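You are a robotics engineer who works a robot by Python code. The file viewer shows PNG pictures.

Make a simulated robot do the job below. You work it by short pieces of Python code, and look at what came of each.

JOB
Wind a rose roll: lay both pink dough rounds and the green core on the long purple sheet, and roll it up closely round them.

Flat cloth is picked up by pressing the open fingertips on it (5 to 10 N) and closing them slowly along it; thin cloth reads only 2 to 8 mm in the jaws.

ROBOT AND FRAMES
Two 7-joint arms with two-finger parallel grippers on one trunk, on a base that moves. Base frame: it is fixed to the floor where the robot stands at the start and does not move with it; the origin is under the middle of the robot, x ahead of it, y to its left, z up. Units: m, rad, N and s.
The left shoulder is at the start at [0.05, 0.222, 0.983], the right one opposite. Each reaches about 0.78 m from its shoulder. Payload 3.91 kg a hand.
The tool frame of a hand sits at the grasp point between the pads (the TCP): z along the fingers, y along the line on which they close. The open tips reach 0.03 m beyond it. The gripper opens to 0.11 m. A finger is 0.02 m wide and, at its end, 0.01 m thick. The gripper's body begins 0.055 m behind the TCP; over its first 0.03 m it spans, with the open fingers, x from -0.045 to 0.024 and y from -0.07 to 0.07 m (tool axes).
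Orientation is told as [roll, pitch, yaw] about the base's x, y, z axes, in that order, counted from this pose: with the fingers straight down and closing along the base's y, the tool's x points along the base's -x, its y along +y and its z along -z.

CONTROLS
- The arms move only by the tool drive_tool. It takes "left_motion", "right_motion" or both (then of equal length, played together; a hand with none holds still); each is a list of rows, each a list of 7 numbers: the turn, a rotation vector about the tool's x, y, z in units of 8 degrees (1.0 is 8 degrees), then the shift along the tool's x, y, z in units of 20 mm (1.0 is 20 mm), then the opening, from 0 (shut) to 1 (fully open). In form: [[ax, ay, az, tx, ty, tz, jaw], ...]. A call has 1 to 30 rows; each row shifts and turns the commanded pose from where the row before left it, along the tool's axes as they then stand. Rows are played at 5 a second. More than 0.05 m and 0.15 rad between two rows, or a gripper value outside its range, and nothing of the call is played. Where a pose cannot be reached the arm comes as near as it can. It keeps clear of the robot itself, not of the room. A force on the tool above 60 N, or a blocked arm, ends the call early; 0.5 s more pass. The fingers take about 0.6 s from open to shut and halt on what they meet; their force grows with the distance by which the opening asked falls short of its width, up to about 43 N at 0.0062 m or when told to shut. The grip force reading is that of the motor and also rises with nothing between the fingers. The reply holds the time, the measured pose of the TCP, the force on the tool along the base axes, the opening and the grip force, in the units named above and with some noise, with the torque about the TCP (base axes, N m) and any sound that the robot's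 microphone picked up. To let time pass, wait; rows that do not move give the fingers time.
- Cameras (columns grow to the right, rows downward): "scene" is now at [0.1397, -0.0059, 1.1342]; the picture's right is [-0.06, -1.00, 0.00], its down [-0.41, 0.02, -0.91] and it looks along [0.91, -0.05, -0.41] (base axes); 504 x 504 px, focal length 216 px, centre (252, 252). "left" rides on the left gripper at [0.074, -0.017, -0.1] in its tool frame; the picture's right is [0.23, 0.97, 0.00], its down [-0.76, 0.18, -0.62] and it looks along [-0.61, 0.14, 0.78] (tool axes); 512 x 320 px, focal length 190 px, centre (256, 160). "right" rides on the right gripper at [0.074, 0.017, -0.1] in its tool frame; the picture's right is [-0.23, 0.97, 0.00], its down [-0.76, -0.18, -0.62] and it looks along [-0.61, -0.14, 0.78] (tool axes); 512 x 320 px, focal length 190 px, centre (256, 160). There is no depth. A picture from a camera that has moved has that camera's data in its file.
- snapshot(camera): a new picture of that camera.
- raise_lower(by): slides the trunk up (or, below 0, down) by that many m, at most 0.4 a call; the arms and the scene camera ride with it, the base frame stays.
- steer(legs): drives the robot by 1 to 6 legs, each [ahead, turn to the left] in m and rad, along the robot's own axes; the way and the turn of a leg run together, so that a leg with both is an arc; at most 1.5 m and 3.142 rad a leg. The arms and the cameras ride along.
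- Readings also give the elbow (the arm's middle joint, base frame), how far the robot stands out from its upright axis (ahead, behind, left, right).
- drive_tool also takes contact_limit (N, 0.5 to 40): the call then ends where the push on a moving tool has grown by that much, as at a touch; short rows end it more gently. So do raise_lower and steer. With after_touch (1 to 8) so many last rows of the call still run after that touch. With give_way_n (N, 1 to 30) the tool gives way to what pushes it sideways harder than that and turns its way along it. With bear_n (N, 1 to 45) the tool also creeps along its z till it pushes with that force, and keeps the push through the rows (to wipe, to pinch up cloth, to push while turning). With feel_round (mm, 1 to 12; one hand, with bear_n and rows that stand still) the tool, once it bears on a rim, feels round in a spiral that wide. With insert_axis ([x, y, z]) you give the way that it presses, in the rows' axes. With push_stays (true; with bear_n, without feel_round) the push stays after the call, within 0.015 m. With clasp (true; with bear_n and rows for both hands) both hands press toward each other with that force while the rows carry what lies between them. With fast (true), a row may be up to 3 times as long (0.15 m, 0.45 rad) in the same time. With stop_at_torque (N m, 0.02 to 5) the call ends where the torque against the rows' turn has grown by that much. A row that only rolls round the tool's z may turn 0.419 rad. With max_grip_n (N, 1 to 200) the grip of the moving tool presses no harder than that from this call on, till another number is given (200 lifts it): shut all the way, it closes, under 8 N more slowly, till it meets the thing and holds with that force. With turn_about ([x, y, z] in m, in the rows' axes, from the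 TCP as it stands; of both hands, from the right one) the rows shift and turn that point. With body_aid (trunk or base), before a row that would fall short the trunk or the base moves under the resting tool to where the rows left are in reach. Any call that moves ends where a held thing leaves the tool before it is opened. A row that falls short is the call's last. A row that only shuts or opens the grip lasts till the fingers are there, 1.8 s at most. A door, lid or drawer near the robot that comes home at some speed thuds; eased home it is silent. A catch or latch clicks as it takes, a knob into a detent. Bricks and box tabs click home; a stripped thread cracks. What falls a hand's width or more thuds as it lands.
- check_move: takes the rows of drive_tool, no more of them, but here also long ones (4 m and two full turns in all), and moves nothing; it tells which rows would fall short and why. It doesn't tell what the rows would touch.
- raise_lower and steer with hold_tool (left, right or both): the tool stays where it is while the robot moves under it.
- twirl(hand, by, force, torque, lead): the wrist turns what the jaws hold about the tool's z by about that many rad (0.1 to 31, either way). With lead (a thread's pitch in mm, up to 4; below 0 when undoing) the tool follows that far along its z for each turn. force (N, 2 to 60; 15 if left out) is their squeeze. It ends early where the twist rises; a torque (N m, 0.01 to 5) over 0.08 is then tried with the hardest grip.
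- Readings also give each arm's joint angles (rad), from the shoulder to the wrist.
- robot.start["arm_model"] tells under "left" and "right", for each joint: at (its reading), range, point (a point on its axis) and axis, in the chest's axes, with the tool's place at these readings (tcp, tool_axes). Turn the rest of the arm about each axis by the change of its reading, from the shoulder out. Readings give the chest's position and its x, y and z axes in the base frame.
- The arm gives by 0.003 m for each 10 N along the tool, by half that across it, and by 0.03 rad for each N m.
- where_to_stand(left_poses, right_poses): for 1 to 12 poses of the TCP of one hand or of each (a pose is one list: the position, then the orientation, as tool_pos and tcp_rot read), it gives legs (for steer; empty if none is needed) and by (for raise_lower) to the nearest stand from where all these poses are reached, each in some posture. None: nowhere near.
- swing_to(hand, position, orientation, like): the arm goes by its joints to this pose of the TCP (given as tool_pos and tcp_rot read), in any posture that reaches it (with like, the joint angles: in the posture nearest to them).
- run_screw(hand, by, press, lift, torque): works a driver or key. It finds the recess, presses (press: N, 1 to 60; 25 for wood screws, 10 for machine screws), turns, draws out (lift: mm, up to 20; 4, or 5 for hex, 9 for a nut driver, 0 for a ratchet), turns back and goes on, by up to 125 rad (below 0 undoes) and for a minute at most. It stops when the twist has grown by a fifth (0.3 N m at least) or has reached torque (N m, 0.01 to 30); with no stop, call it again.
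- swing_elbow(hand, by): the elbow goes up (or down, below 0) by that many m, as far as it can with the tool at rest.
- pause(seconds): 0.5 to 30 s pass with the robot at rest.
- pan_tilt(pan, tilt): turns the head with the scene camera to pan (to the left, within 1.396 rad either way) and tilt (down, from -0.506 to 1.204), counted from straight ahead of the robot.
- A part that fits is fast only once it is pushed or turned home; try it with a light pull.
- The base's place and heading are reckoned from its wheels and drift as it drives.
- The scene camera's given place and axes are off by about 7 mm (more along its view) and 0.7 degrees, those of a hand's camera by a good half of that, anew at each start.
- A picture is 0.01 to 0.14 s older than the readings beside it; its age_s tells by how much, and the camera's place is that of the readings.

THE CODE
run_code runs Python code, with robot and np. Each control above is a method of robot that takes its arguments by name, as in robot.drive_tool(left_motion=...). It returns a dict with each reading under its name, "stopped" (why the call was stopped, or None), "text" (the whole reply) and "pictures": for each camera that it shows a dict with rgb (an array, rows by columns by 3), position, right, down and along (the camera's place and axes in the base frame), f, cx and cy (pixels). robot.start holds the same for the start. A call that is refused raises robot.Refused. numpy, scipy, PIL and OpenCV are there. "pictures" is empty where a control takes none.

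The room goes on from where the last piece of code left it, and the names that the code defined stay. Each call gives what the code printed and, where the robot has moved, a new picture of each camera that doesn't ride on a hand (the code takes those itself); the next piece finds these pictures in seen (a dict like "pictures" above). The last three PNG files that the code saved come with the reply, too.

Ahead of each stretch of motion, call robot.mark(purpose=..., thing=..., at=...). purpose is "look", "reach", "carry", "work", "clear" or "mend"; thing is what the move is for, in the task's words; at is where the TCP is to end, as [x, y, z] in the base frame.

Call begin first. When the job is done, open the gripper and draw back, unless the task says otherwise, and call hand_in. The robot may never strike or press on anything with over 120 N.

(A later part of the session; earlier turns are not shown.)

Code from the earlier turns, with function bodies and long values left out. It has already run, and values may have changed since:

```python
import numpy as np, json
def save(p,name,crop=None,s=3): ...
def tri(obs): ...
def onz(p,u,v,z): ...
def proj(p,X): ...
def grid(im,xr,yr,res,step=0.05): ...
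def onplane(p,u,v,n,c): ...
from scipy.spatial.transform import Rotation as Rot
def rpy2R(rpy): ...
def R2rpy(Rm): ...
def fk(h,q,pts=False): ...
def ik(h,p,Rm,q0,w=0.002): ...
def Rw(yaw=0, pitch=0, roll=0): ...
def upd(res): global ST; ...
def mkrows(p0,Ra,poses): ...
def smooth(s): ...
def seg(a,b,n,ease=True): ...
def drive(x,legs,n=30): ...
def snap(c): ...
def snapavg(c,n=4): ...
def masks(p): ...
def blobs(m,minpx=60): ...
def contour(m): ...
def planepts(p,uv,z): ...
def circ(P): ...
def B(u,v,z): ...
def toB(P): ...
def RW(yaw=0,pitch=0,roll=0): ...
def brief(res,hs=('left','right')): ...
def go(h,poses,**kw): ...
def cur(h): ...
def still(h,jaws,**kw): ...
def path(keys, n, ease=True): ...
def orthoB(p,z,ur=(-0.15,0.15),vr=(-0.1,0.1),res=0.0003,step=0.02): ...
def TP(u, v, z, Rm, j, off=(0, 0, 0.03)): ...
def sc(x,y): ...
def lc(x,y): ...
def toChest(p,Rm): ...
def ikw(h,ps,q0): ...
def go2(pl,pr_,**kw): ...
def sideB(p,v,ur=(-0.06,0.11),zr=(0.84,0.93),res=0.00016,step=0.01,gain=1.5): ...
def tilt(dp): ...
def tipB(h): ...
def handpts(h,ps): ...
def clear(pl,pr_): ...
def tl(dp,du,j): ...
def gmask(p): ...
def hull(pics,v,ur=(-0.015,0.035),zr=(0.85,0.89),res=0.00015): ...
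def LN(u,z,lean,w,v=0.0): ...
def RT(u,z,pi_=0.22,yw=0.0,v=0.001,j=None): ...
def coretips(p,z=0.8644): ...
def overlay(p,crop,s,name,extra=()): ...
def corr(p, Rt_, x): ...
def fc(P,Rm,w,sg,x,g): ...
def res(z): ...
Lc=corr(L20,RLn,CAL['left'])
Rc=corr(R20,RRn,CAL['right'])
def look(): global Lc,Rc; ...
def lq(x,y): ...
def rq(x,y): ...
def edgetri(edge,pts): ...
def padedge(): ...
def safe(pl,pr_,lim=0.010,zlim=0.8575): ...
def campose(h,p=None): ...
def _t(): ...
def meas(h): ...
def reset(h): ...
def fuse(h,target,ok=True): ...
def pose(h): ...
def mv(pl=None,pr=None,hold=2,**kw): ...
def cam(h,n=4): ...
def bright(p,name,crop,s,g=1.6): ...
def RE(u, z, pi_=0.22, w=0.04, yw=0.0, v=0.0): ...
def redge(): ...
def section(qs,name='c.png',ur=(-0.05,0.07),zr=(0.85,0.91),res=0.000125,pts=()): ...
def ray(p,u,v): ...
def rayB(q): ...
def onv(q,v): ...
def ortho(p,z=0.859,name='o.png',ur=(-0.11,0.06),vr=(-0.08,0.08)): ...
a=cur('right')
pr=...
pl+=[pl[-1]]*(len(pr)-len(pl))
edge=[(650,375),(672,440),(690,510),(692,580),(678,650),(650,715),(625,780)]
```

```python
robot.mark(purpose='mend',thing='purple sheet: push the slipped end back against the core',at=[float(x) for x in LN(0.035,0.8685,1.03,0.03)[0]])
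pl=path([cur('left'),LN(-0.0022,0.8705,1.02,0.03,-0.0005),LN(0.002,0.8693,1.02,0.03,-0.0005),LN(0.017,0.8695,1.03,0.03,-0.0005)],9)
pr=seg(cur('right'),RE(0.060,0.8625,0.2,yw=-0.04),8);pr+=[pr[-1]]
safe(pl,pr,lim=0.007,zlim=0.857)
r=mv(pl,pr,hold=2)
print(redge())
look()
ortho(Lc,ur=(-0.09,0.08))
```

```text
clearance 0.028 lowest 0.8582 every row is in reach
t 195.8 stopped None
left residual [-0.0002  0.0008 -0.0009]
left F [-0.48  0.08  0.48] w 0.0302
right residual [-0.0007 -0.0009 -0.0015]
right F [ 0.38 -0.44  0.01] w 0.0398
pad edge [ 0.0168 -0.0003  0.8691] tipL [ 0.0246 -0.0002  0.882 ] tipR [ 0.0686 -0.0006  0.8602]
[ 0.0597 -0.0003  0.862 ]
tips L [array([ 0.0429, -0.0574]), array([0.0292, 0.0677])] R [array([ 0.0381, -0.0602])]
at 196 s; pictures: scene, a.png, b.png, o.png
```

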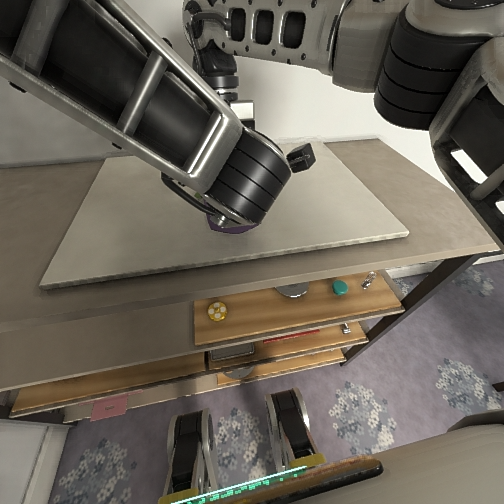

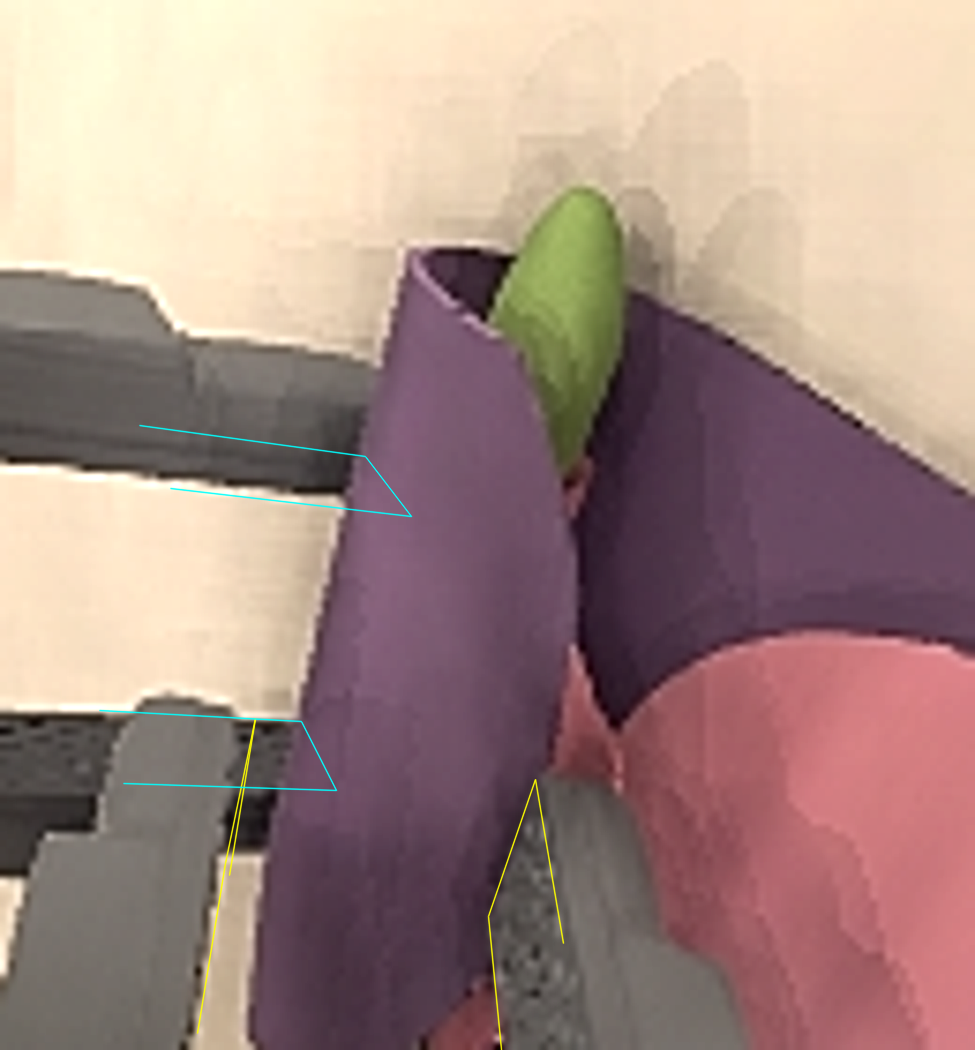

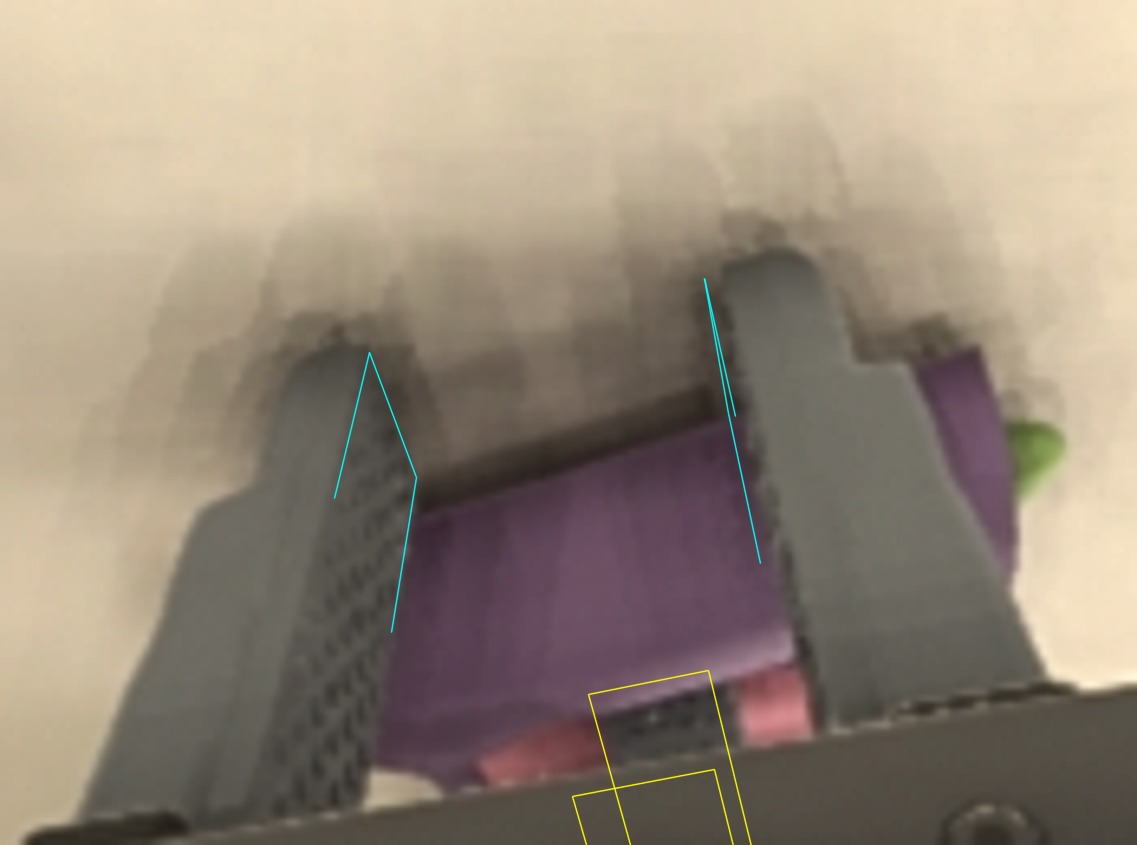

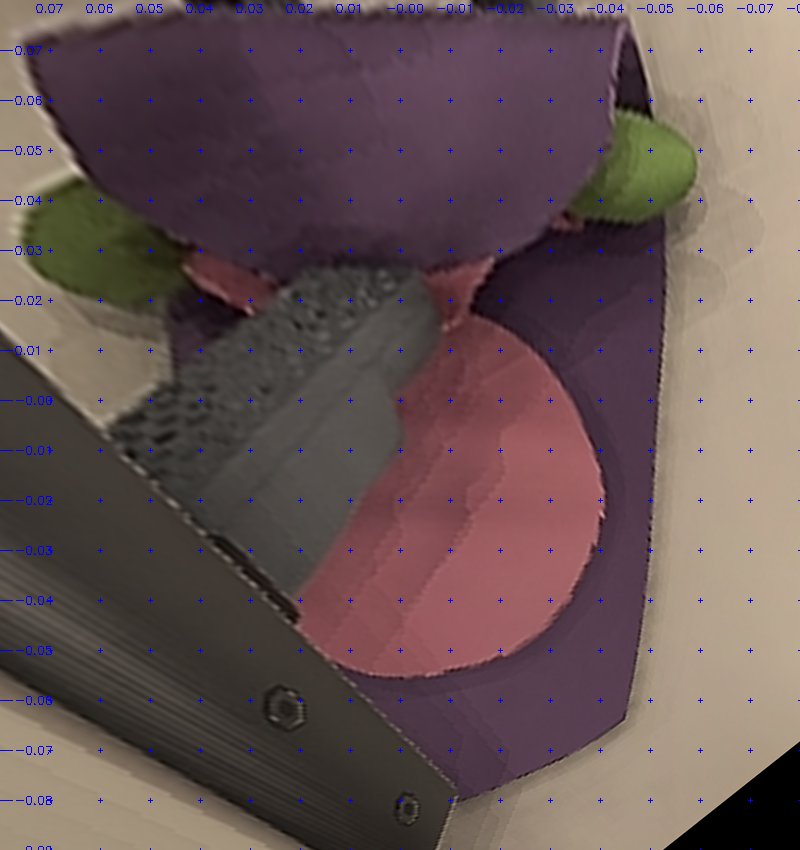

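```python
edge=[(520,350),(545,420),(565,500),(578,570),(574,650),(560,730),(548,775)]
edgetri(edge,[(745,677),(790,660)])
section([(lq(305,680),(255,0,0)),(rq(560,472),(0,0,255)),(rq(660,697),(0,0,255)),(lq(552,765),(200,0,200)),(lq(576,620),(200,0,100)),(lq(488,980),(0,150,0))],ur=(-0.03,0.09))
bright(Lc,'l.png',(235,40,335,200),7,2.2)
bright(Rc,'r.png',(215,150,315,205),10,2.0)
```

```text
(745, 677) [ 0.0146 -0.0143  0.8701] [0.0, 0.0]
(790, 660) [ 0.0162 -0.0211  0.8698] [0.0, 0.0]
at 196 s; pictures: c.png, l.png, r.png
```

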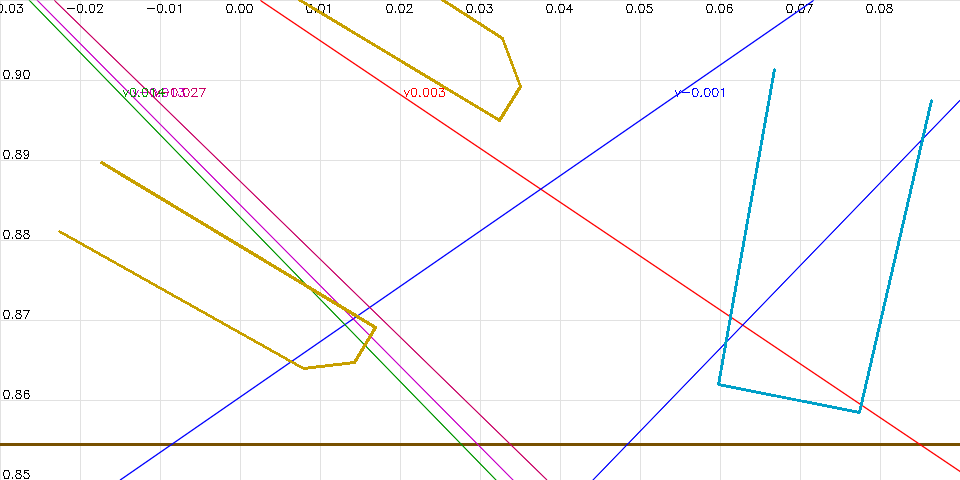

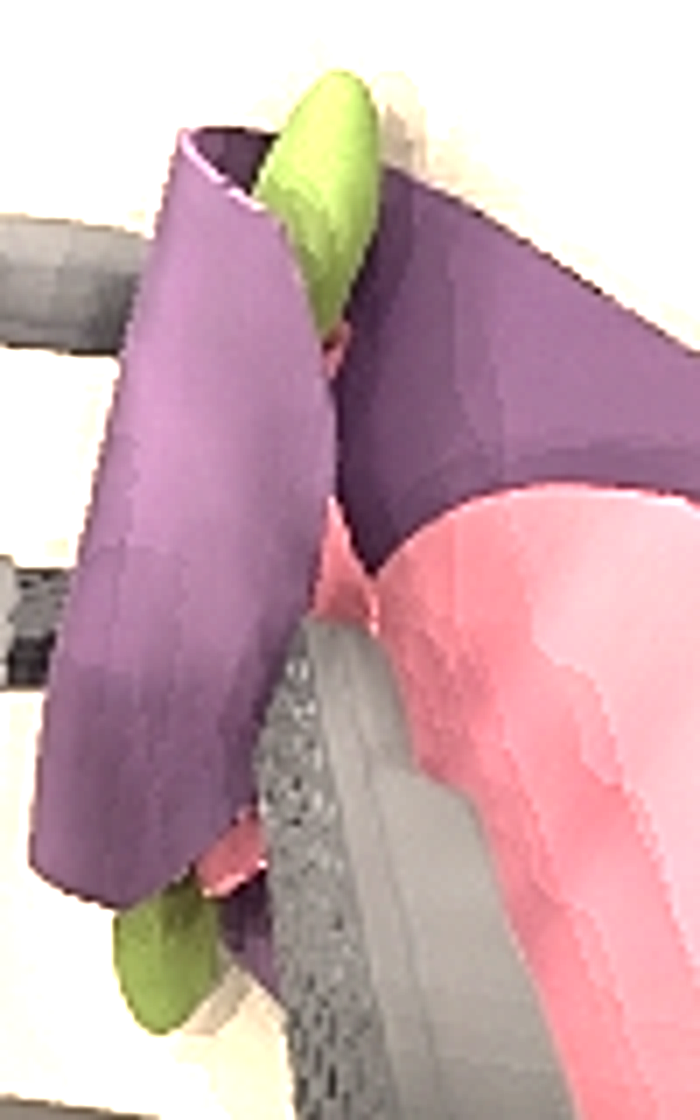

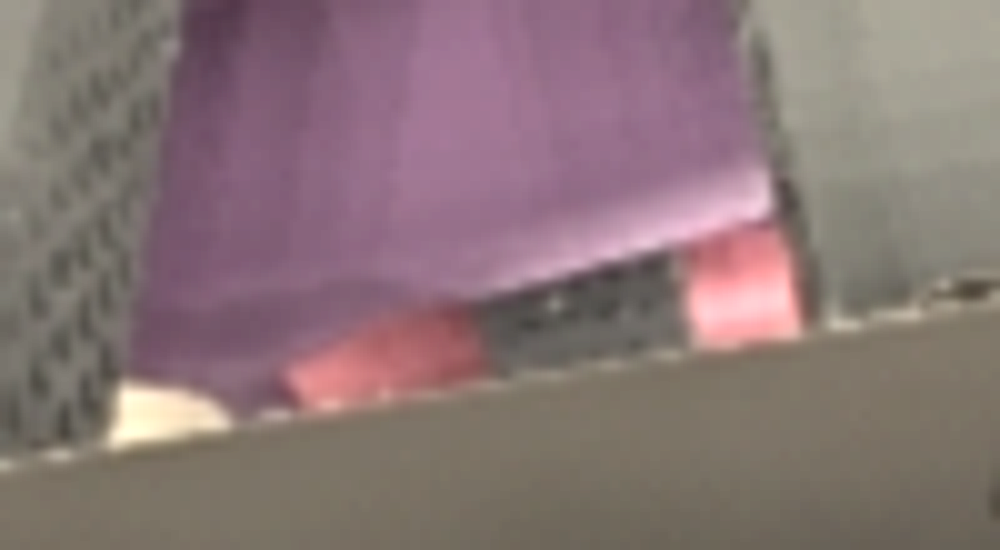

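```python
pl=path([cur('left'),LN(0.009,0.8705,1.03,0.03,0.001),LN(0.008,0.877,1.03,0.03,0.002),LN(0.016,0.8785,1.03,0.03,0.003),LN(0.024,0.873,1.03,0.03,0.003),LN(0.029,0.8705,1.03,0.03,0.003)],12)
a=cur('right')
pr=[a]*6+seg(a,RE(0.065,0.8625,0.2,yw=-0.05,v=0.001),6)
safe(pl,pr,lim=0.007,zlim=0.857)
r=mv(pl,pr,hold=2)
print(redge())
look()
ortho(Lc,ur=(-0.09,0.08))
```

```text
clearance 0.0229 lowest 0.858 every row is in reach
t 198.7 stopped None
left residual [-0.0003 -0.0008  0.0012]
left F [-0.9  -0.2   1.45] w 0.0301
right residual [ 0.0007  0.0003 -0.0007]
right F [0.24 0.06 0.05] w 0.0398
pad edge [0.0289 0.0027 0.8709] tipL [0.0367 0.0027 0.8838] tipR [0.074  0.0007 0.8605]
[0.0652 0.0011 0.8623]
tips L [array([ 0.0362, -0.0568]), array([0.0201, 0.066 ])] R [array([ 0.0244, -0.061 ]), array([0.0001, 0.0543])]
at 199 s; pictures: scene, a.png, b.png, o.png
```

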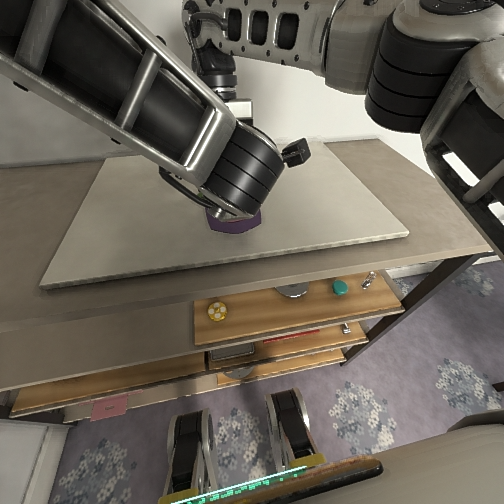

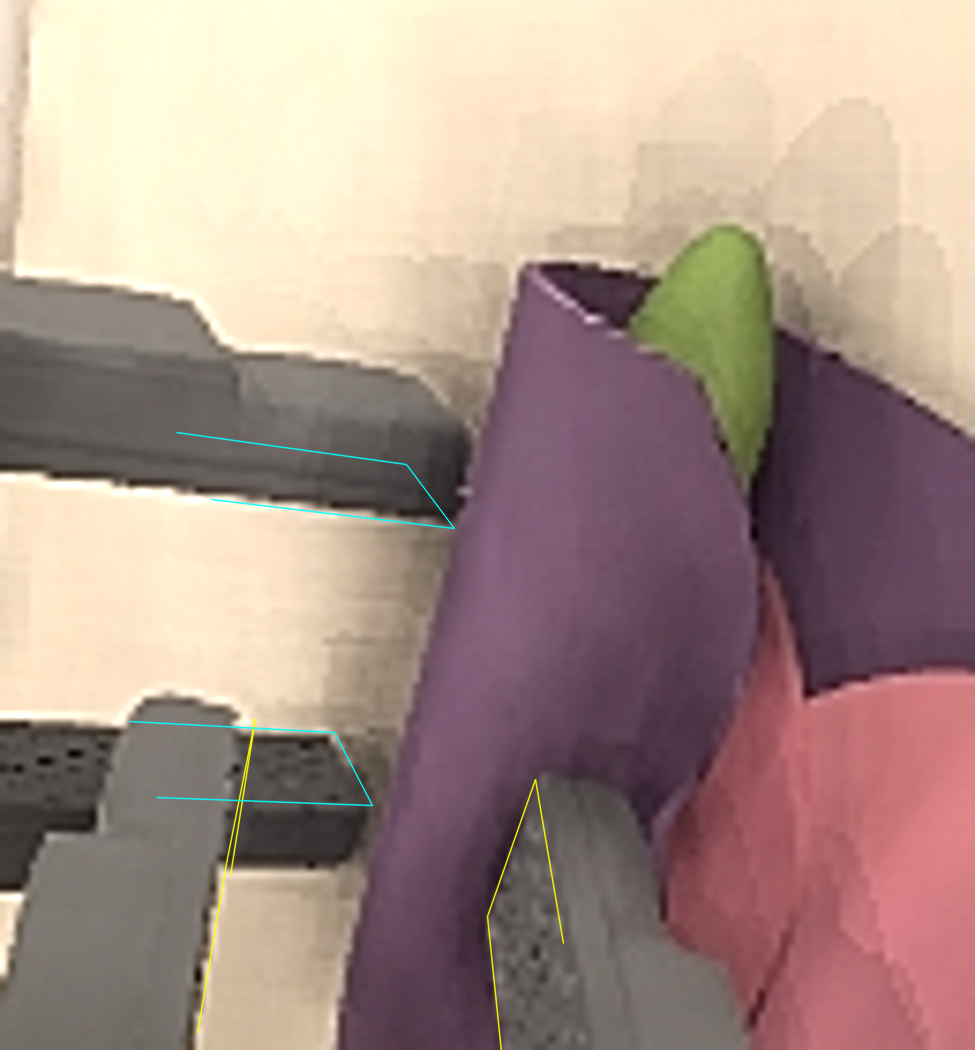

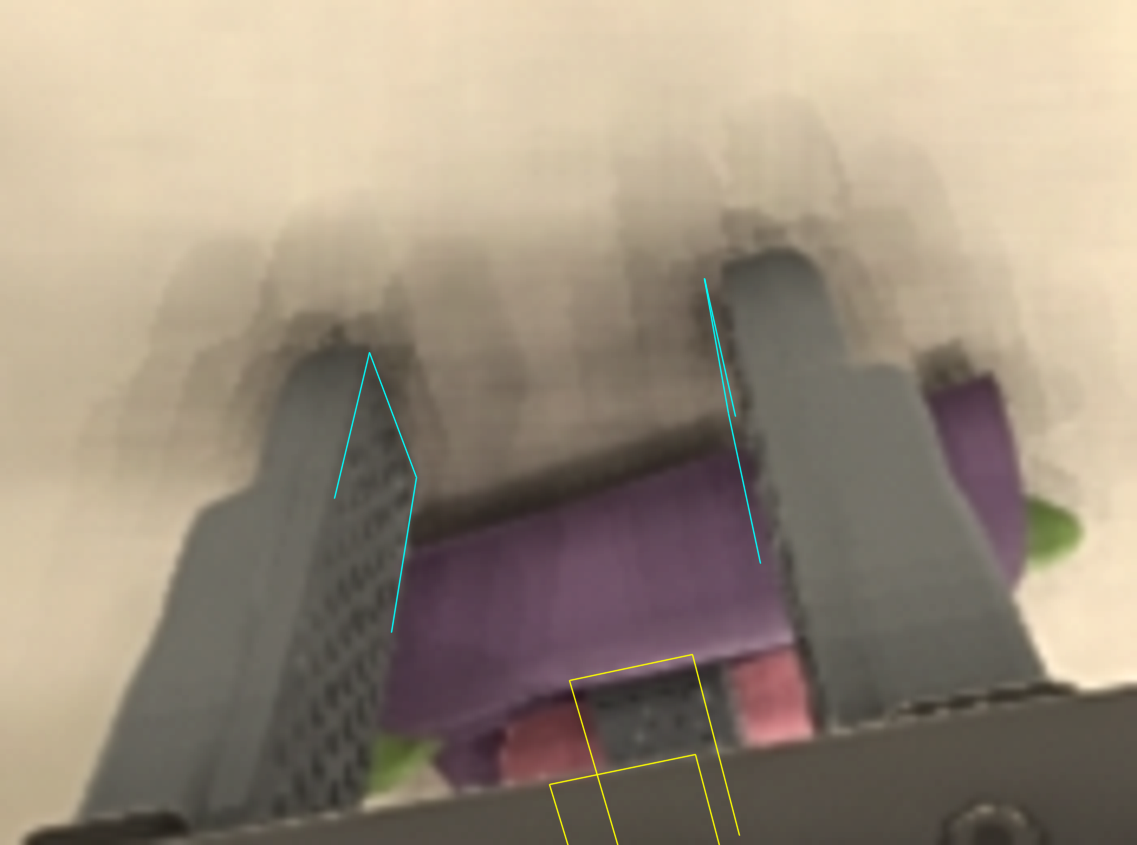

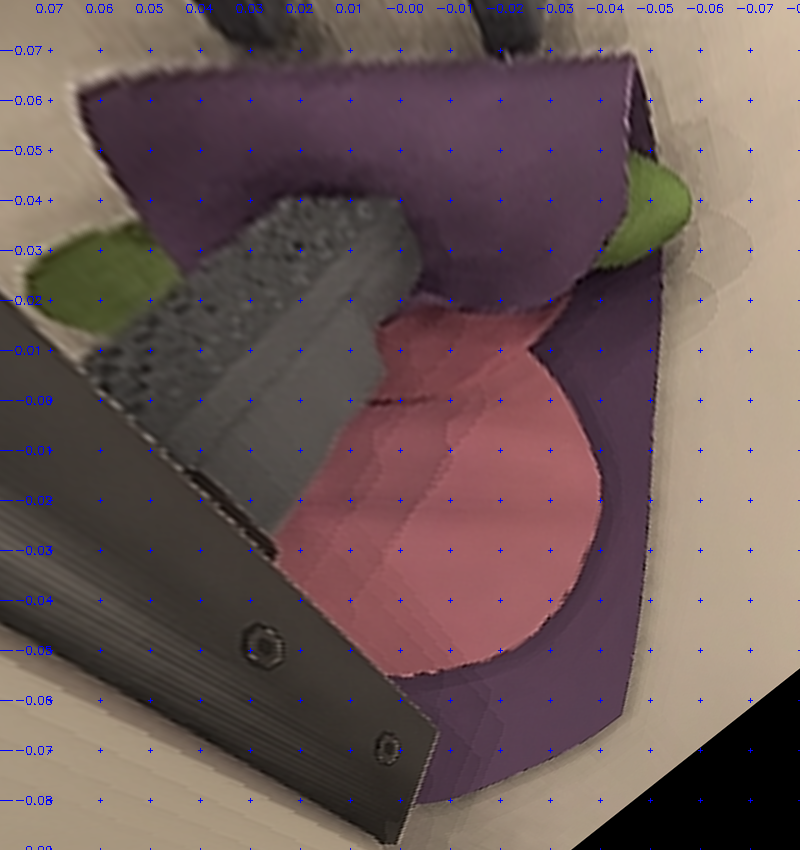

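```python
def LY(u,z,lean,w,v=0.0,yw=0.0):
    Rm=Rot.from_rotvec([0,0,yw]).as_matrix()@RW(np.pi/2,-lean)
    return TP(u,v,z,Rm,w/0.11,off=(0,w/2,0.03))
pl=seg(cur('left'),LY(0.040,0.8708,1.03,0.03,0.0025,-0.10),7)
pr=seg(cur('right'),RE(0.069,0.8625,0.2,yw=-0.04,v=0.001),7)
safe(pl,pr,lim=0.007,zlim=0.857)
r=mv(pl,pr,hold=2)
print(redge())
look()
ortho(Lc,ur=(-0.09,0.08))
```

```text
clearance 0.0168 lowest 0.8583 every row is in reach
t 200.6 stopped None
left residual [-0.0001 -0.0002  0.0011]
left F [-1.04 -0.13  1.26] w 0.0302
right residual [-0.0006 -0.0006  0.0005]
right F [ 0.44 -0.33  0.  ] w 0.0398
pad edge [0.0399 0.0025 0.8711] tipL [0.0477 0.0017 0.884 ] tipR [0.0776 0.0004 0.8609]
[0.0688 0.0008 0.8627]
tips L [array([ 0.038 , -0.0572]), array([0.0319, 0.0666])] R [array([ 0.0298, -0.0591]), array([0.0164, 0.0472])]
at 201 s; pictures: scene, a.png, b.png, o.png
```

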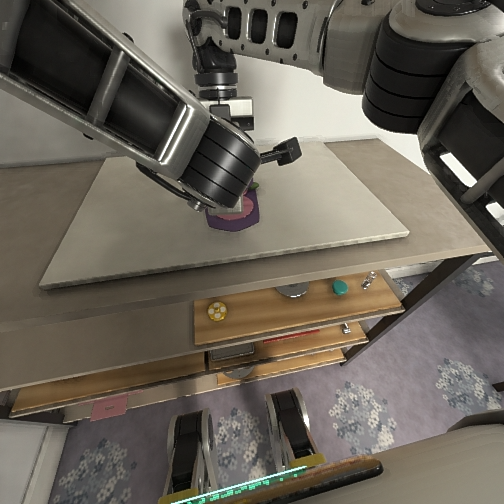

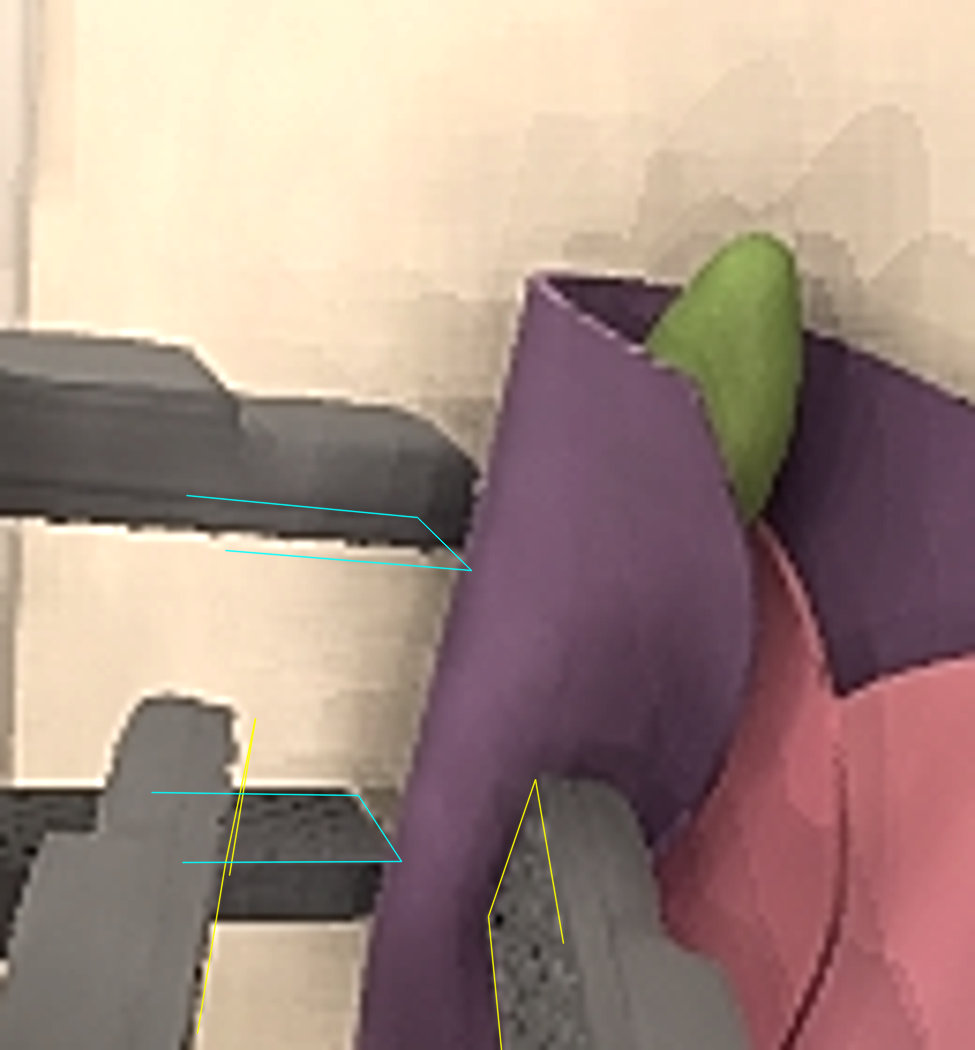

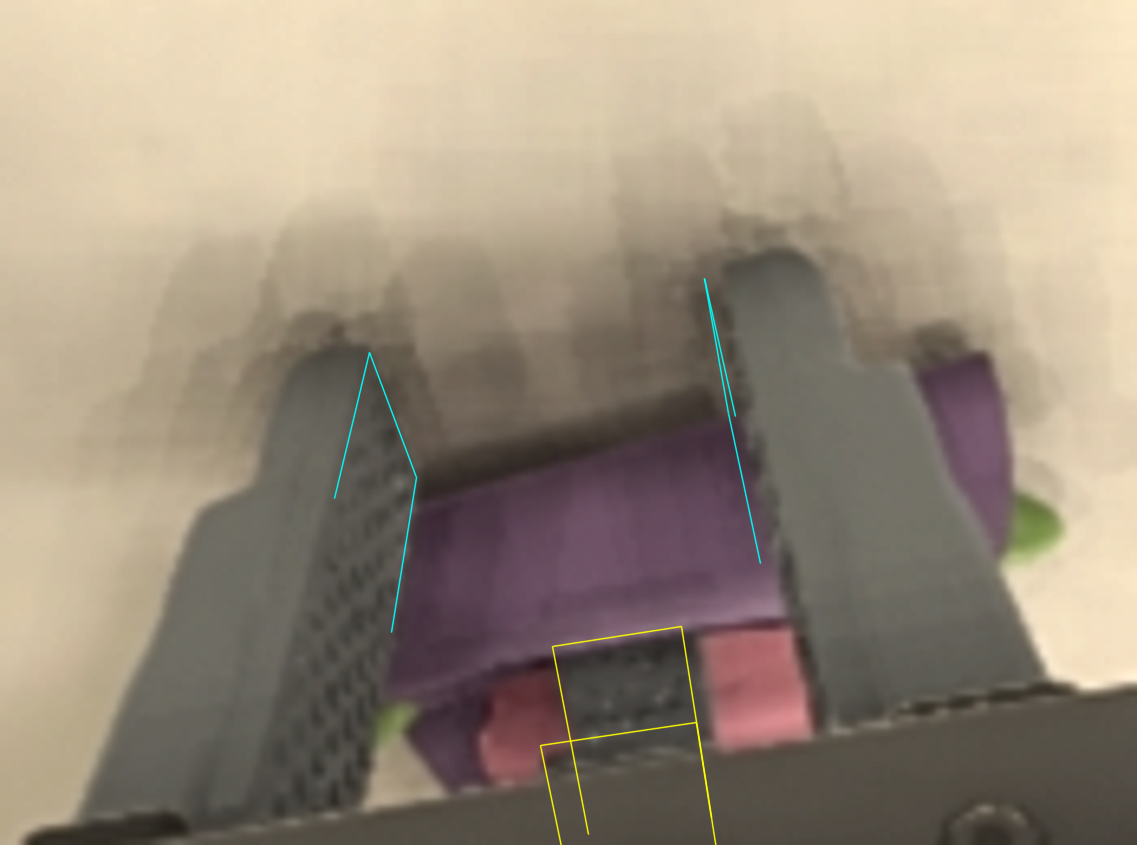

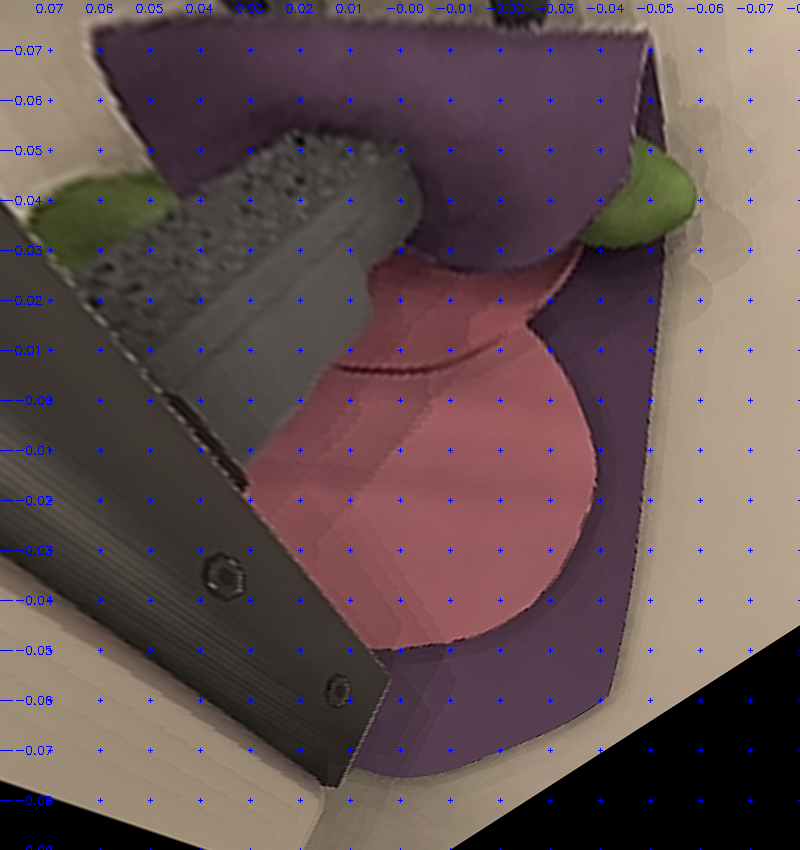

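```python
pl=path([cur('left'),LY(0.039,0.8765,1.03,0.03,0.002,-0.09),LY(0.034,0.8785,1.03,0.03,0.001,-0.06),LY(0.029,0.8775,1.03,0.03,0.0005,-0.03)],6)
pr=[cur('right')]*6
safe(pl,pr,lim=0.007,zlim=0.857)
r=mv(pl,None,hold=1)
look()
ortho(Lc,ur=(-0.09,0.08))
```

```text
clearance 0.0174 lowest 0.8586 every row is in reach
t 202.2 stopped None
left residual [-0.0002 -0.0008 -0.0003]
left F [-1.02 -0.76 -0.2 ] w 0.0302
right residual [-0.0003 -0.0004  0.0003]
right F [ 0.25 -0.34 -0.1 ] w 0.0398
pad edge [0.0289 0.0003 0.8773] tipL [0.0366 0.     0.8903] tipR [0.0775 0.0003 0.861 ]
tips L [array([ 0.0393, -0.0577]), array([0.0337, 0.0678])] R [array([ 0.0325, -0.0598])]
at 202 s; pictures: scene, a.png, b.png, o.png
```

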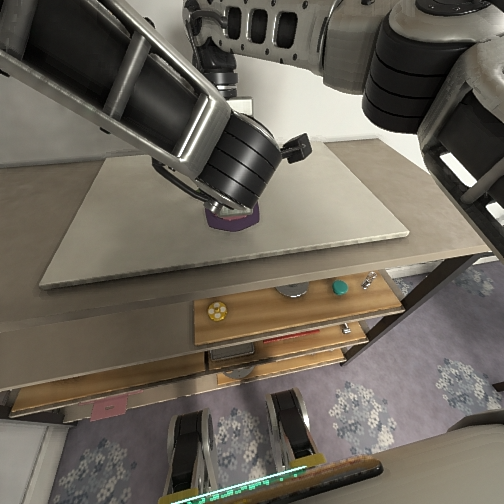

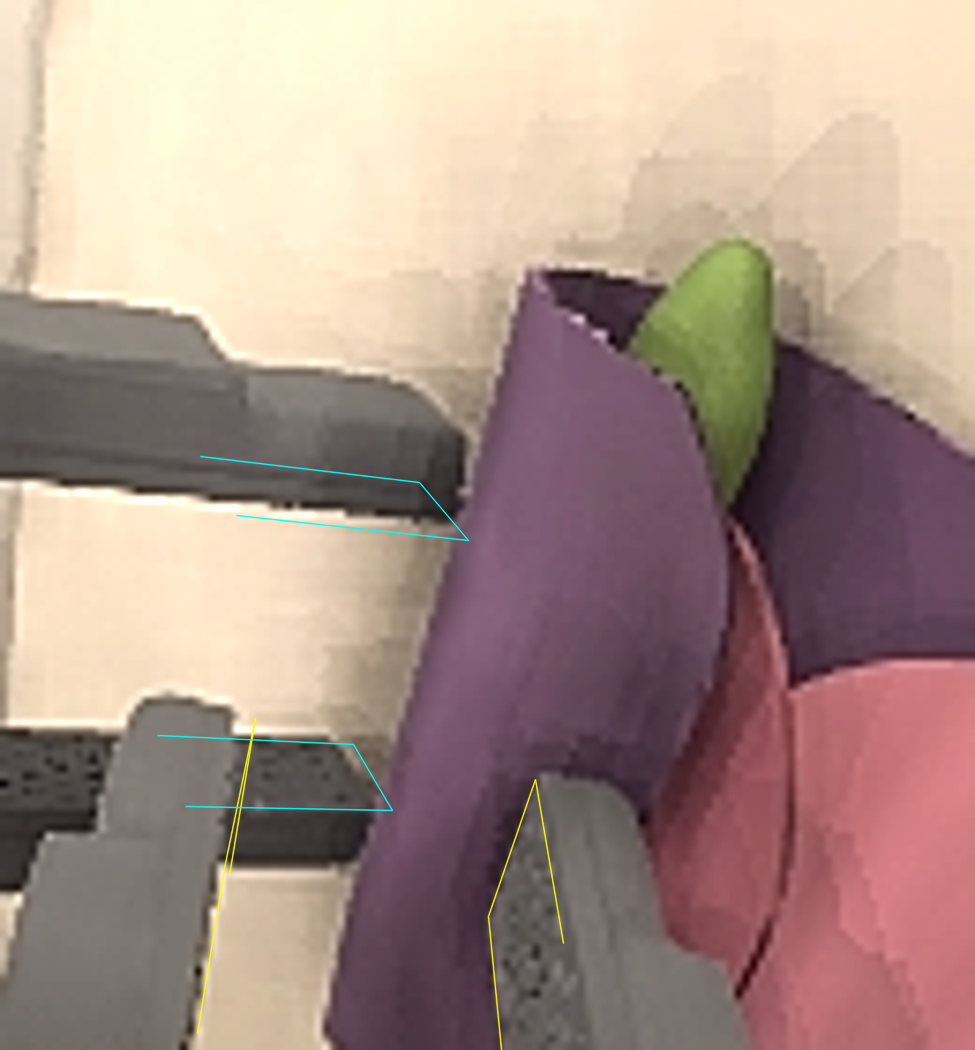

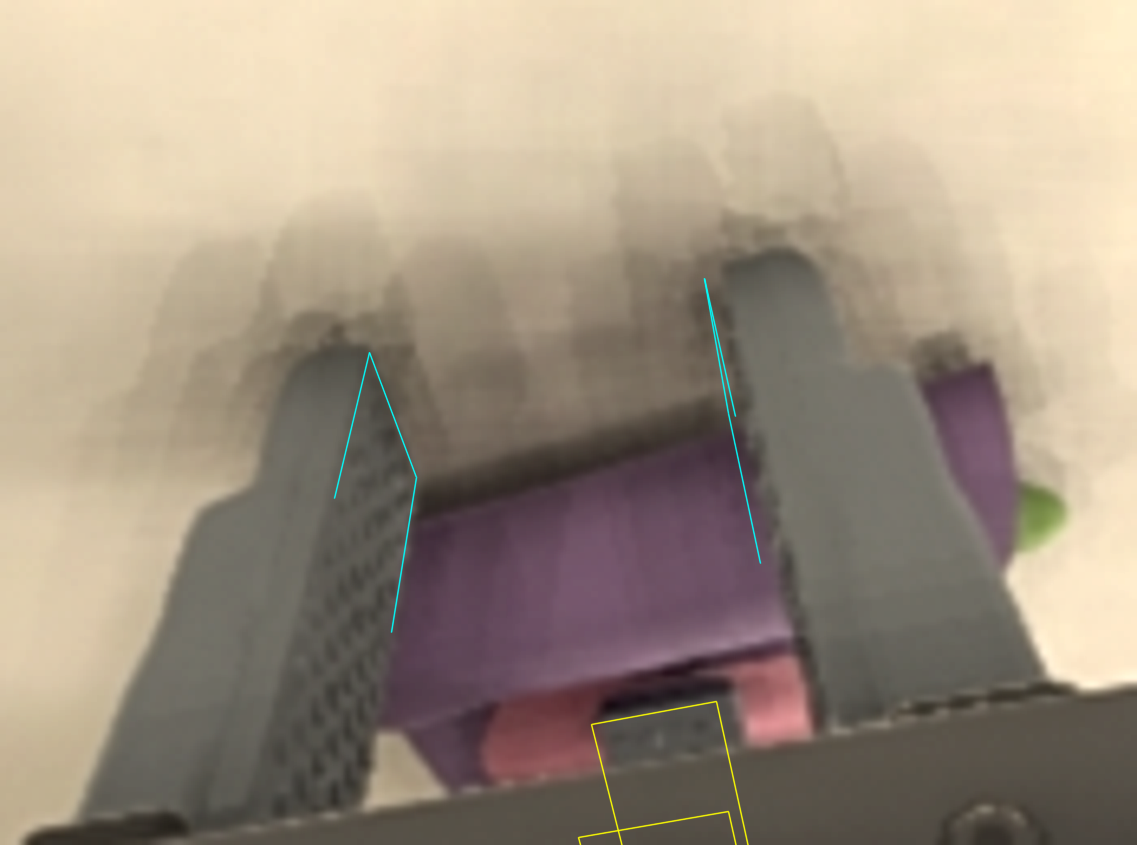

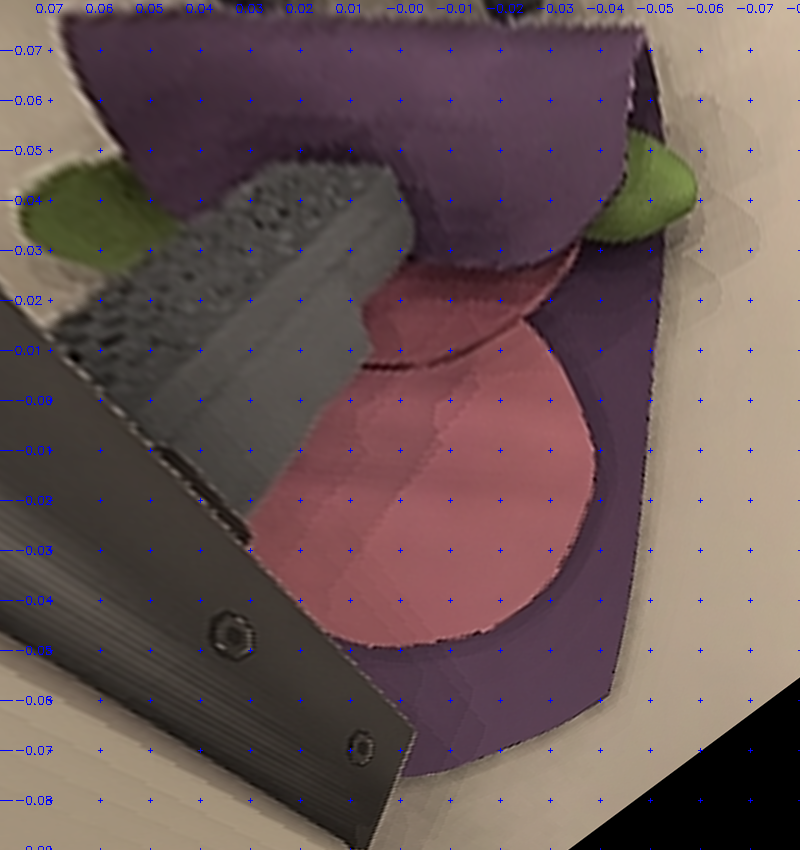

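```python
edge=[(685,390),(705,450),(725,520),(730,600),(715,680),(685,755),(650,820)]
edgetri(edge,[(700,668),(745,662),(790,655)])
section([(lq(385,800),(255,0,0)),(rq(560,485),(0,0,255)),(rq(640,668),(0,0,255)),(lq(652,815),(200,0,200)),(lq(715,680),(200,0,100))],ur=(-0.02,0.10))
```

```text
(700, 668) [ 0.0215 -0.0068  0.866 ] [0.0002, 0.0002]
(745, 662) [ 0.0205 -0.0133  0.866 ] [0.0, 0.0]
(790, 655) [ 0.02   -0.02    0.8661] [0.0, 0.0]
at 202 s; pictures: c.png
```

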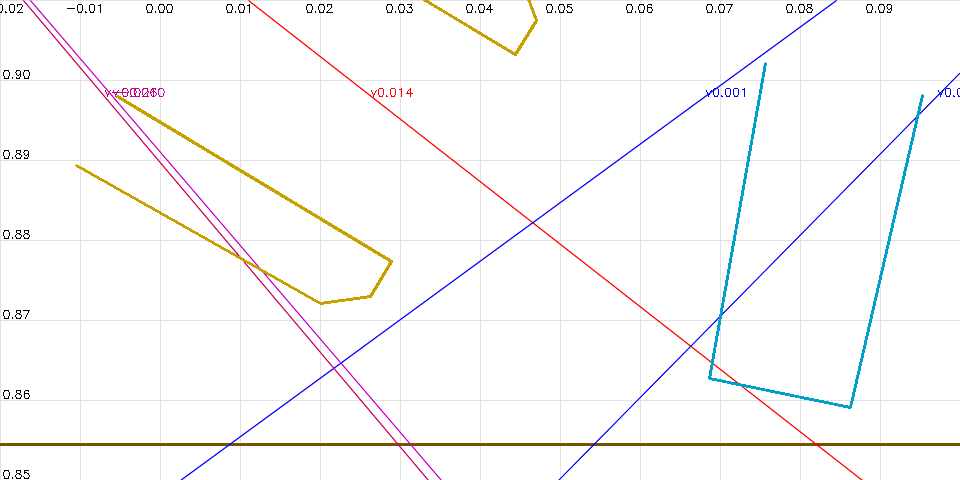

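```python
pl=path([cur('left'),LY(0.0255,0.874,1.03,0.03,0.0,-0.02),LY(0.0255,0.8705,1.03,0.03,0.0,-0.02),LY(0.031,0.8690,1.03,0.03,0.0,-0.02),LY(0.040,0.8683,1.03,0.03,0.0,-0.03)],9)
pr=[cur('right')]*9
safe(pl,pr,lim=0.007,zlim=0.857)
r=mv(pl,None,hold=2)
look()
ortho(Lc,ur=(-0.09,0.08))
```

```text
clearance 0.0151 lowest 0.8587 every row is in reach
t 204.5 stopped None
left residual [-0.0002 -0.0003  0.0005]
left F [-1.89  0.15  4.11] w 0.0299
right residual [-0.0005 -0.0002  0.0004]
right F [ 0.14 -0.3   0.31] w 0.0398
pad edge [ 0.04   -0.0001  0.8685] tipL [ 0.0477 -0.0003  0.8813] tipR [0.0773 0.0003 0.8611]
tips L [array([ 0.0443, -0.0579]), array([0.0379, 0.0679])] R [array([ 0.0394, -0.0597])]
at 205 s; pictures: scene, a.png, b.png, o.png
```

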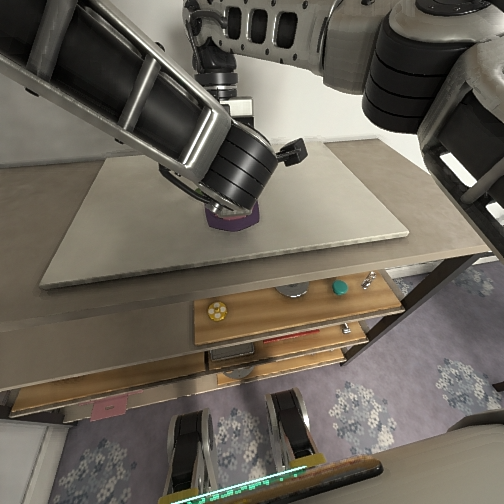

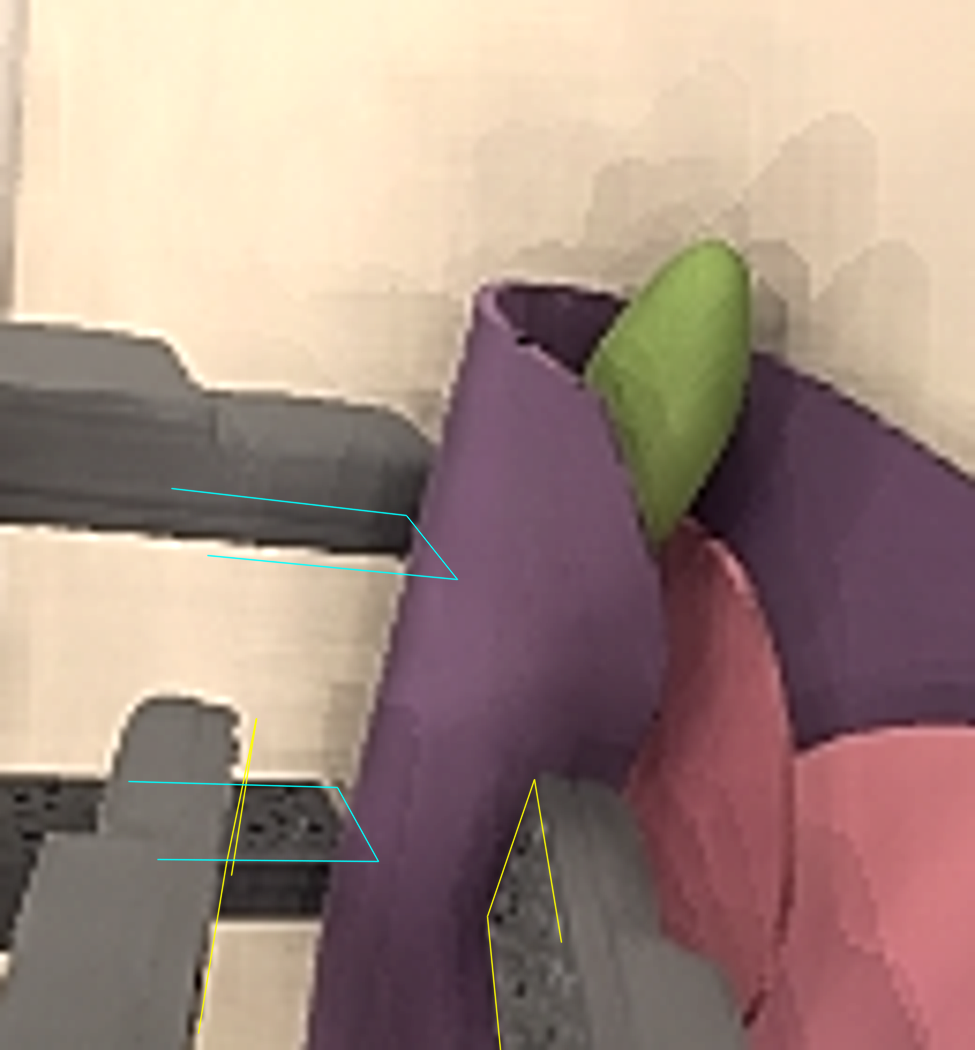

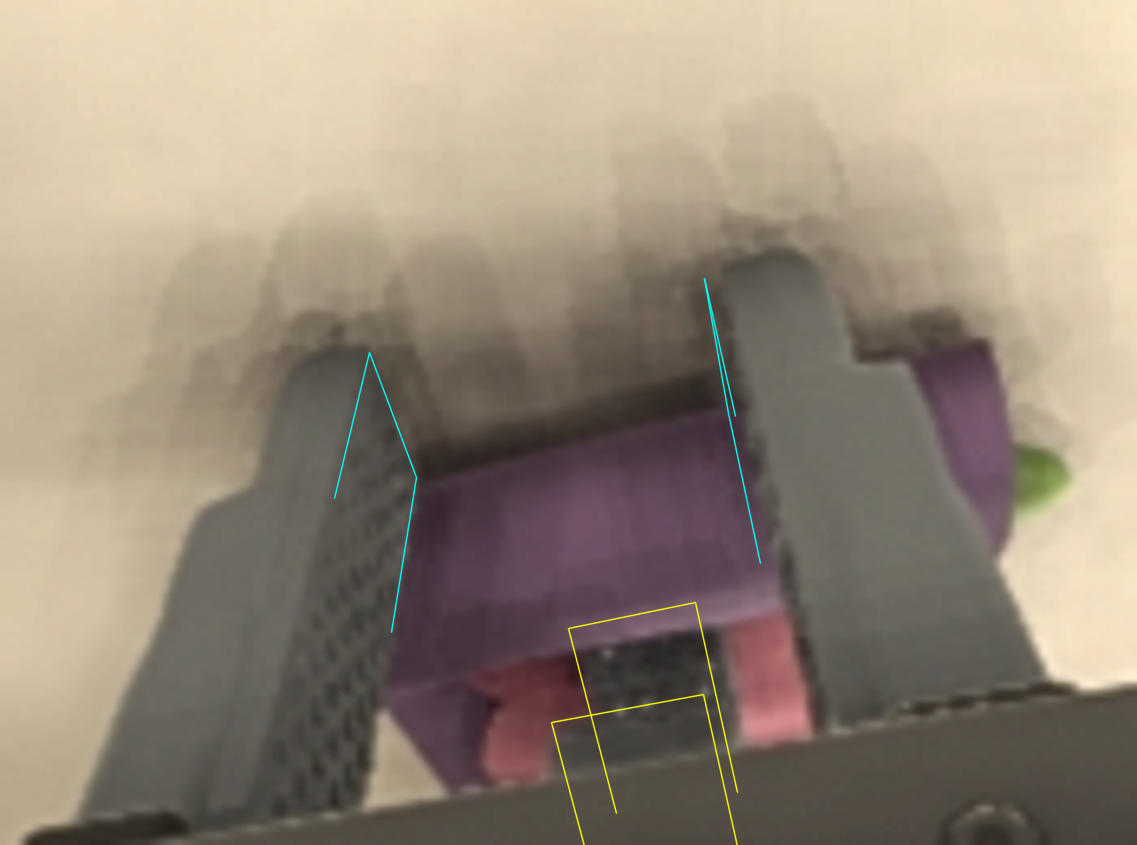

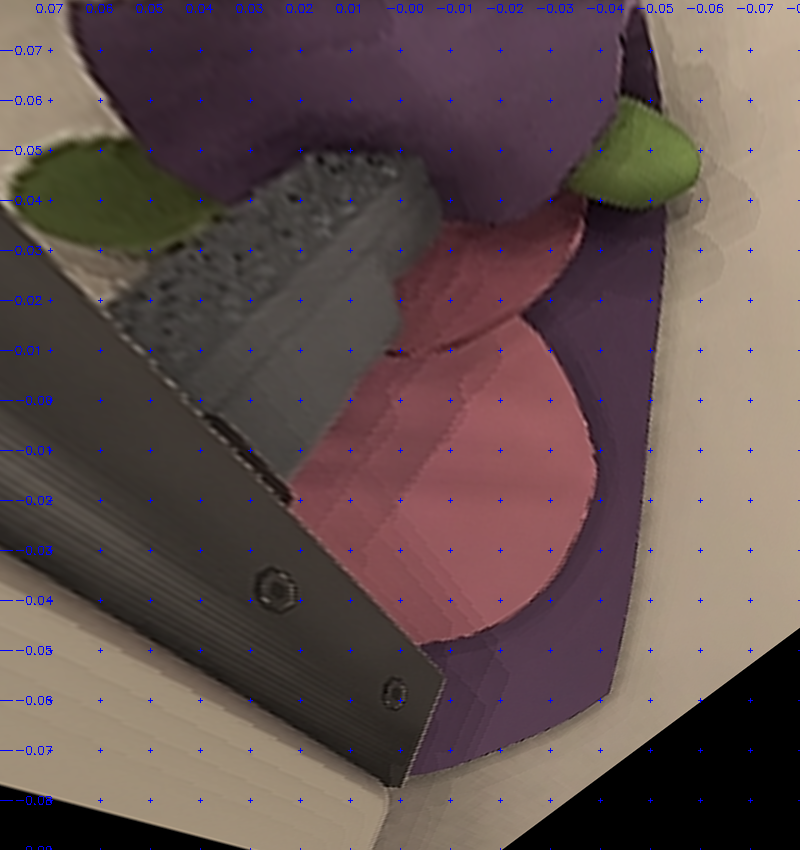

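```python
robot.mark(purpose='work',thing='purple sheet: turn the packet over its tucked end',at=[float(x) for x in RE(0.037,0.8805,0.33)[0]])
pl=path([cur('left'),LY(0.038,0.8700,1.03,0.03,0.0,-0.02),LY(0.037,0.8702,1.03,0.03,0.0,-0.02)],4);pl+=[pl[-1]]*6
pr=path([cur('right'),RE(0.060,0.863,0.23,yw=-0.04),RE(0.055,0.8655,0.27,yw=-0.04),RE(0.051,0.8705,0.29,yw=-0.04),RE(0.047,0.876,0.31,yw=-0.04)],10)
safe(pl,pr,lim=0.007,zlim=0.8565)
r=mv(pl,pr,hold=2)
print(redge())
look()
ortho(Lc,ur=(-0.09,0.08))
```

```text
clearance 0.0095 lowest 0.8584 every row is in reach
t 207.0 stopped None
left residual [ 0.0002 -0.0008  0.0013]
left F [-1.2  -0.77  0.61] w 0.0302
right residual [-0.0001  0.      0.0003]
right F [ 0.67 -0.06 -0.55] w 0.0398
pad edge [ 0.037  -0.0002  0.8705] tipL [ 0.0448 -0.0004  0.8835] tipR [ 0.0555 -0.0003  0.8733]
[0.047  0.     0.8761]
tips L [array([ 0.0408, -0.0586]), array([0.0348, 0.0688])] R [array([ 0.0409, -0.0597])]
at 207 s; pictures: scene, a.png, b.png, o.png
```

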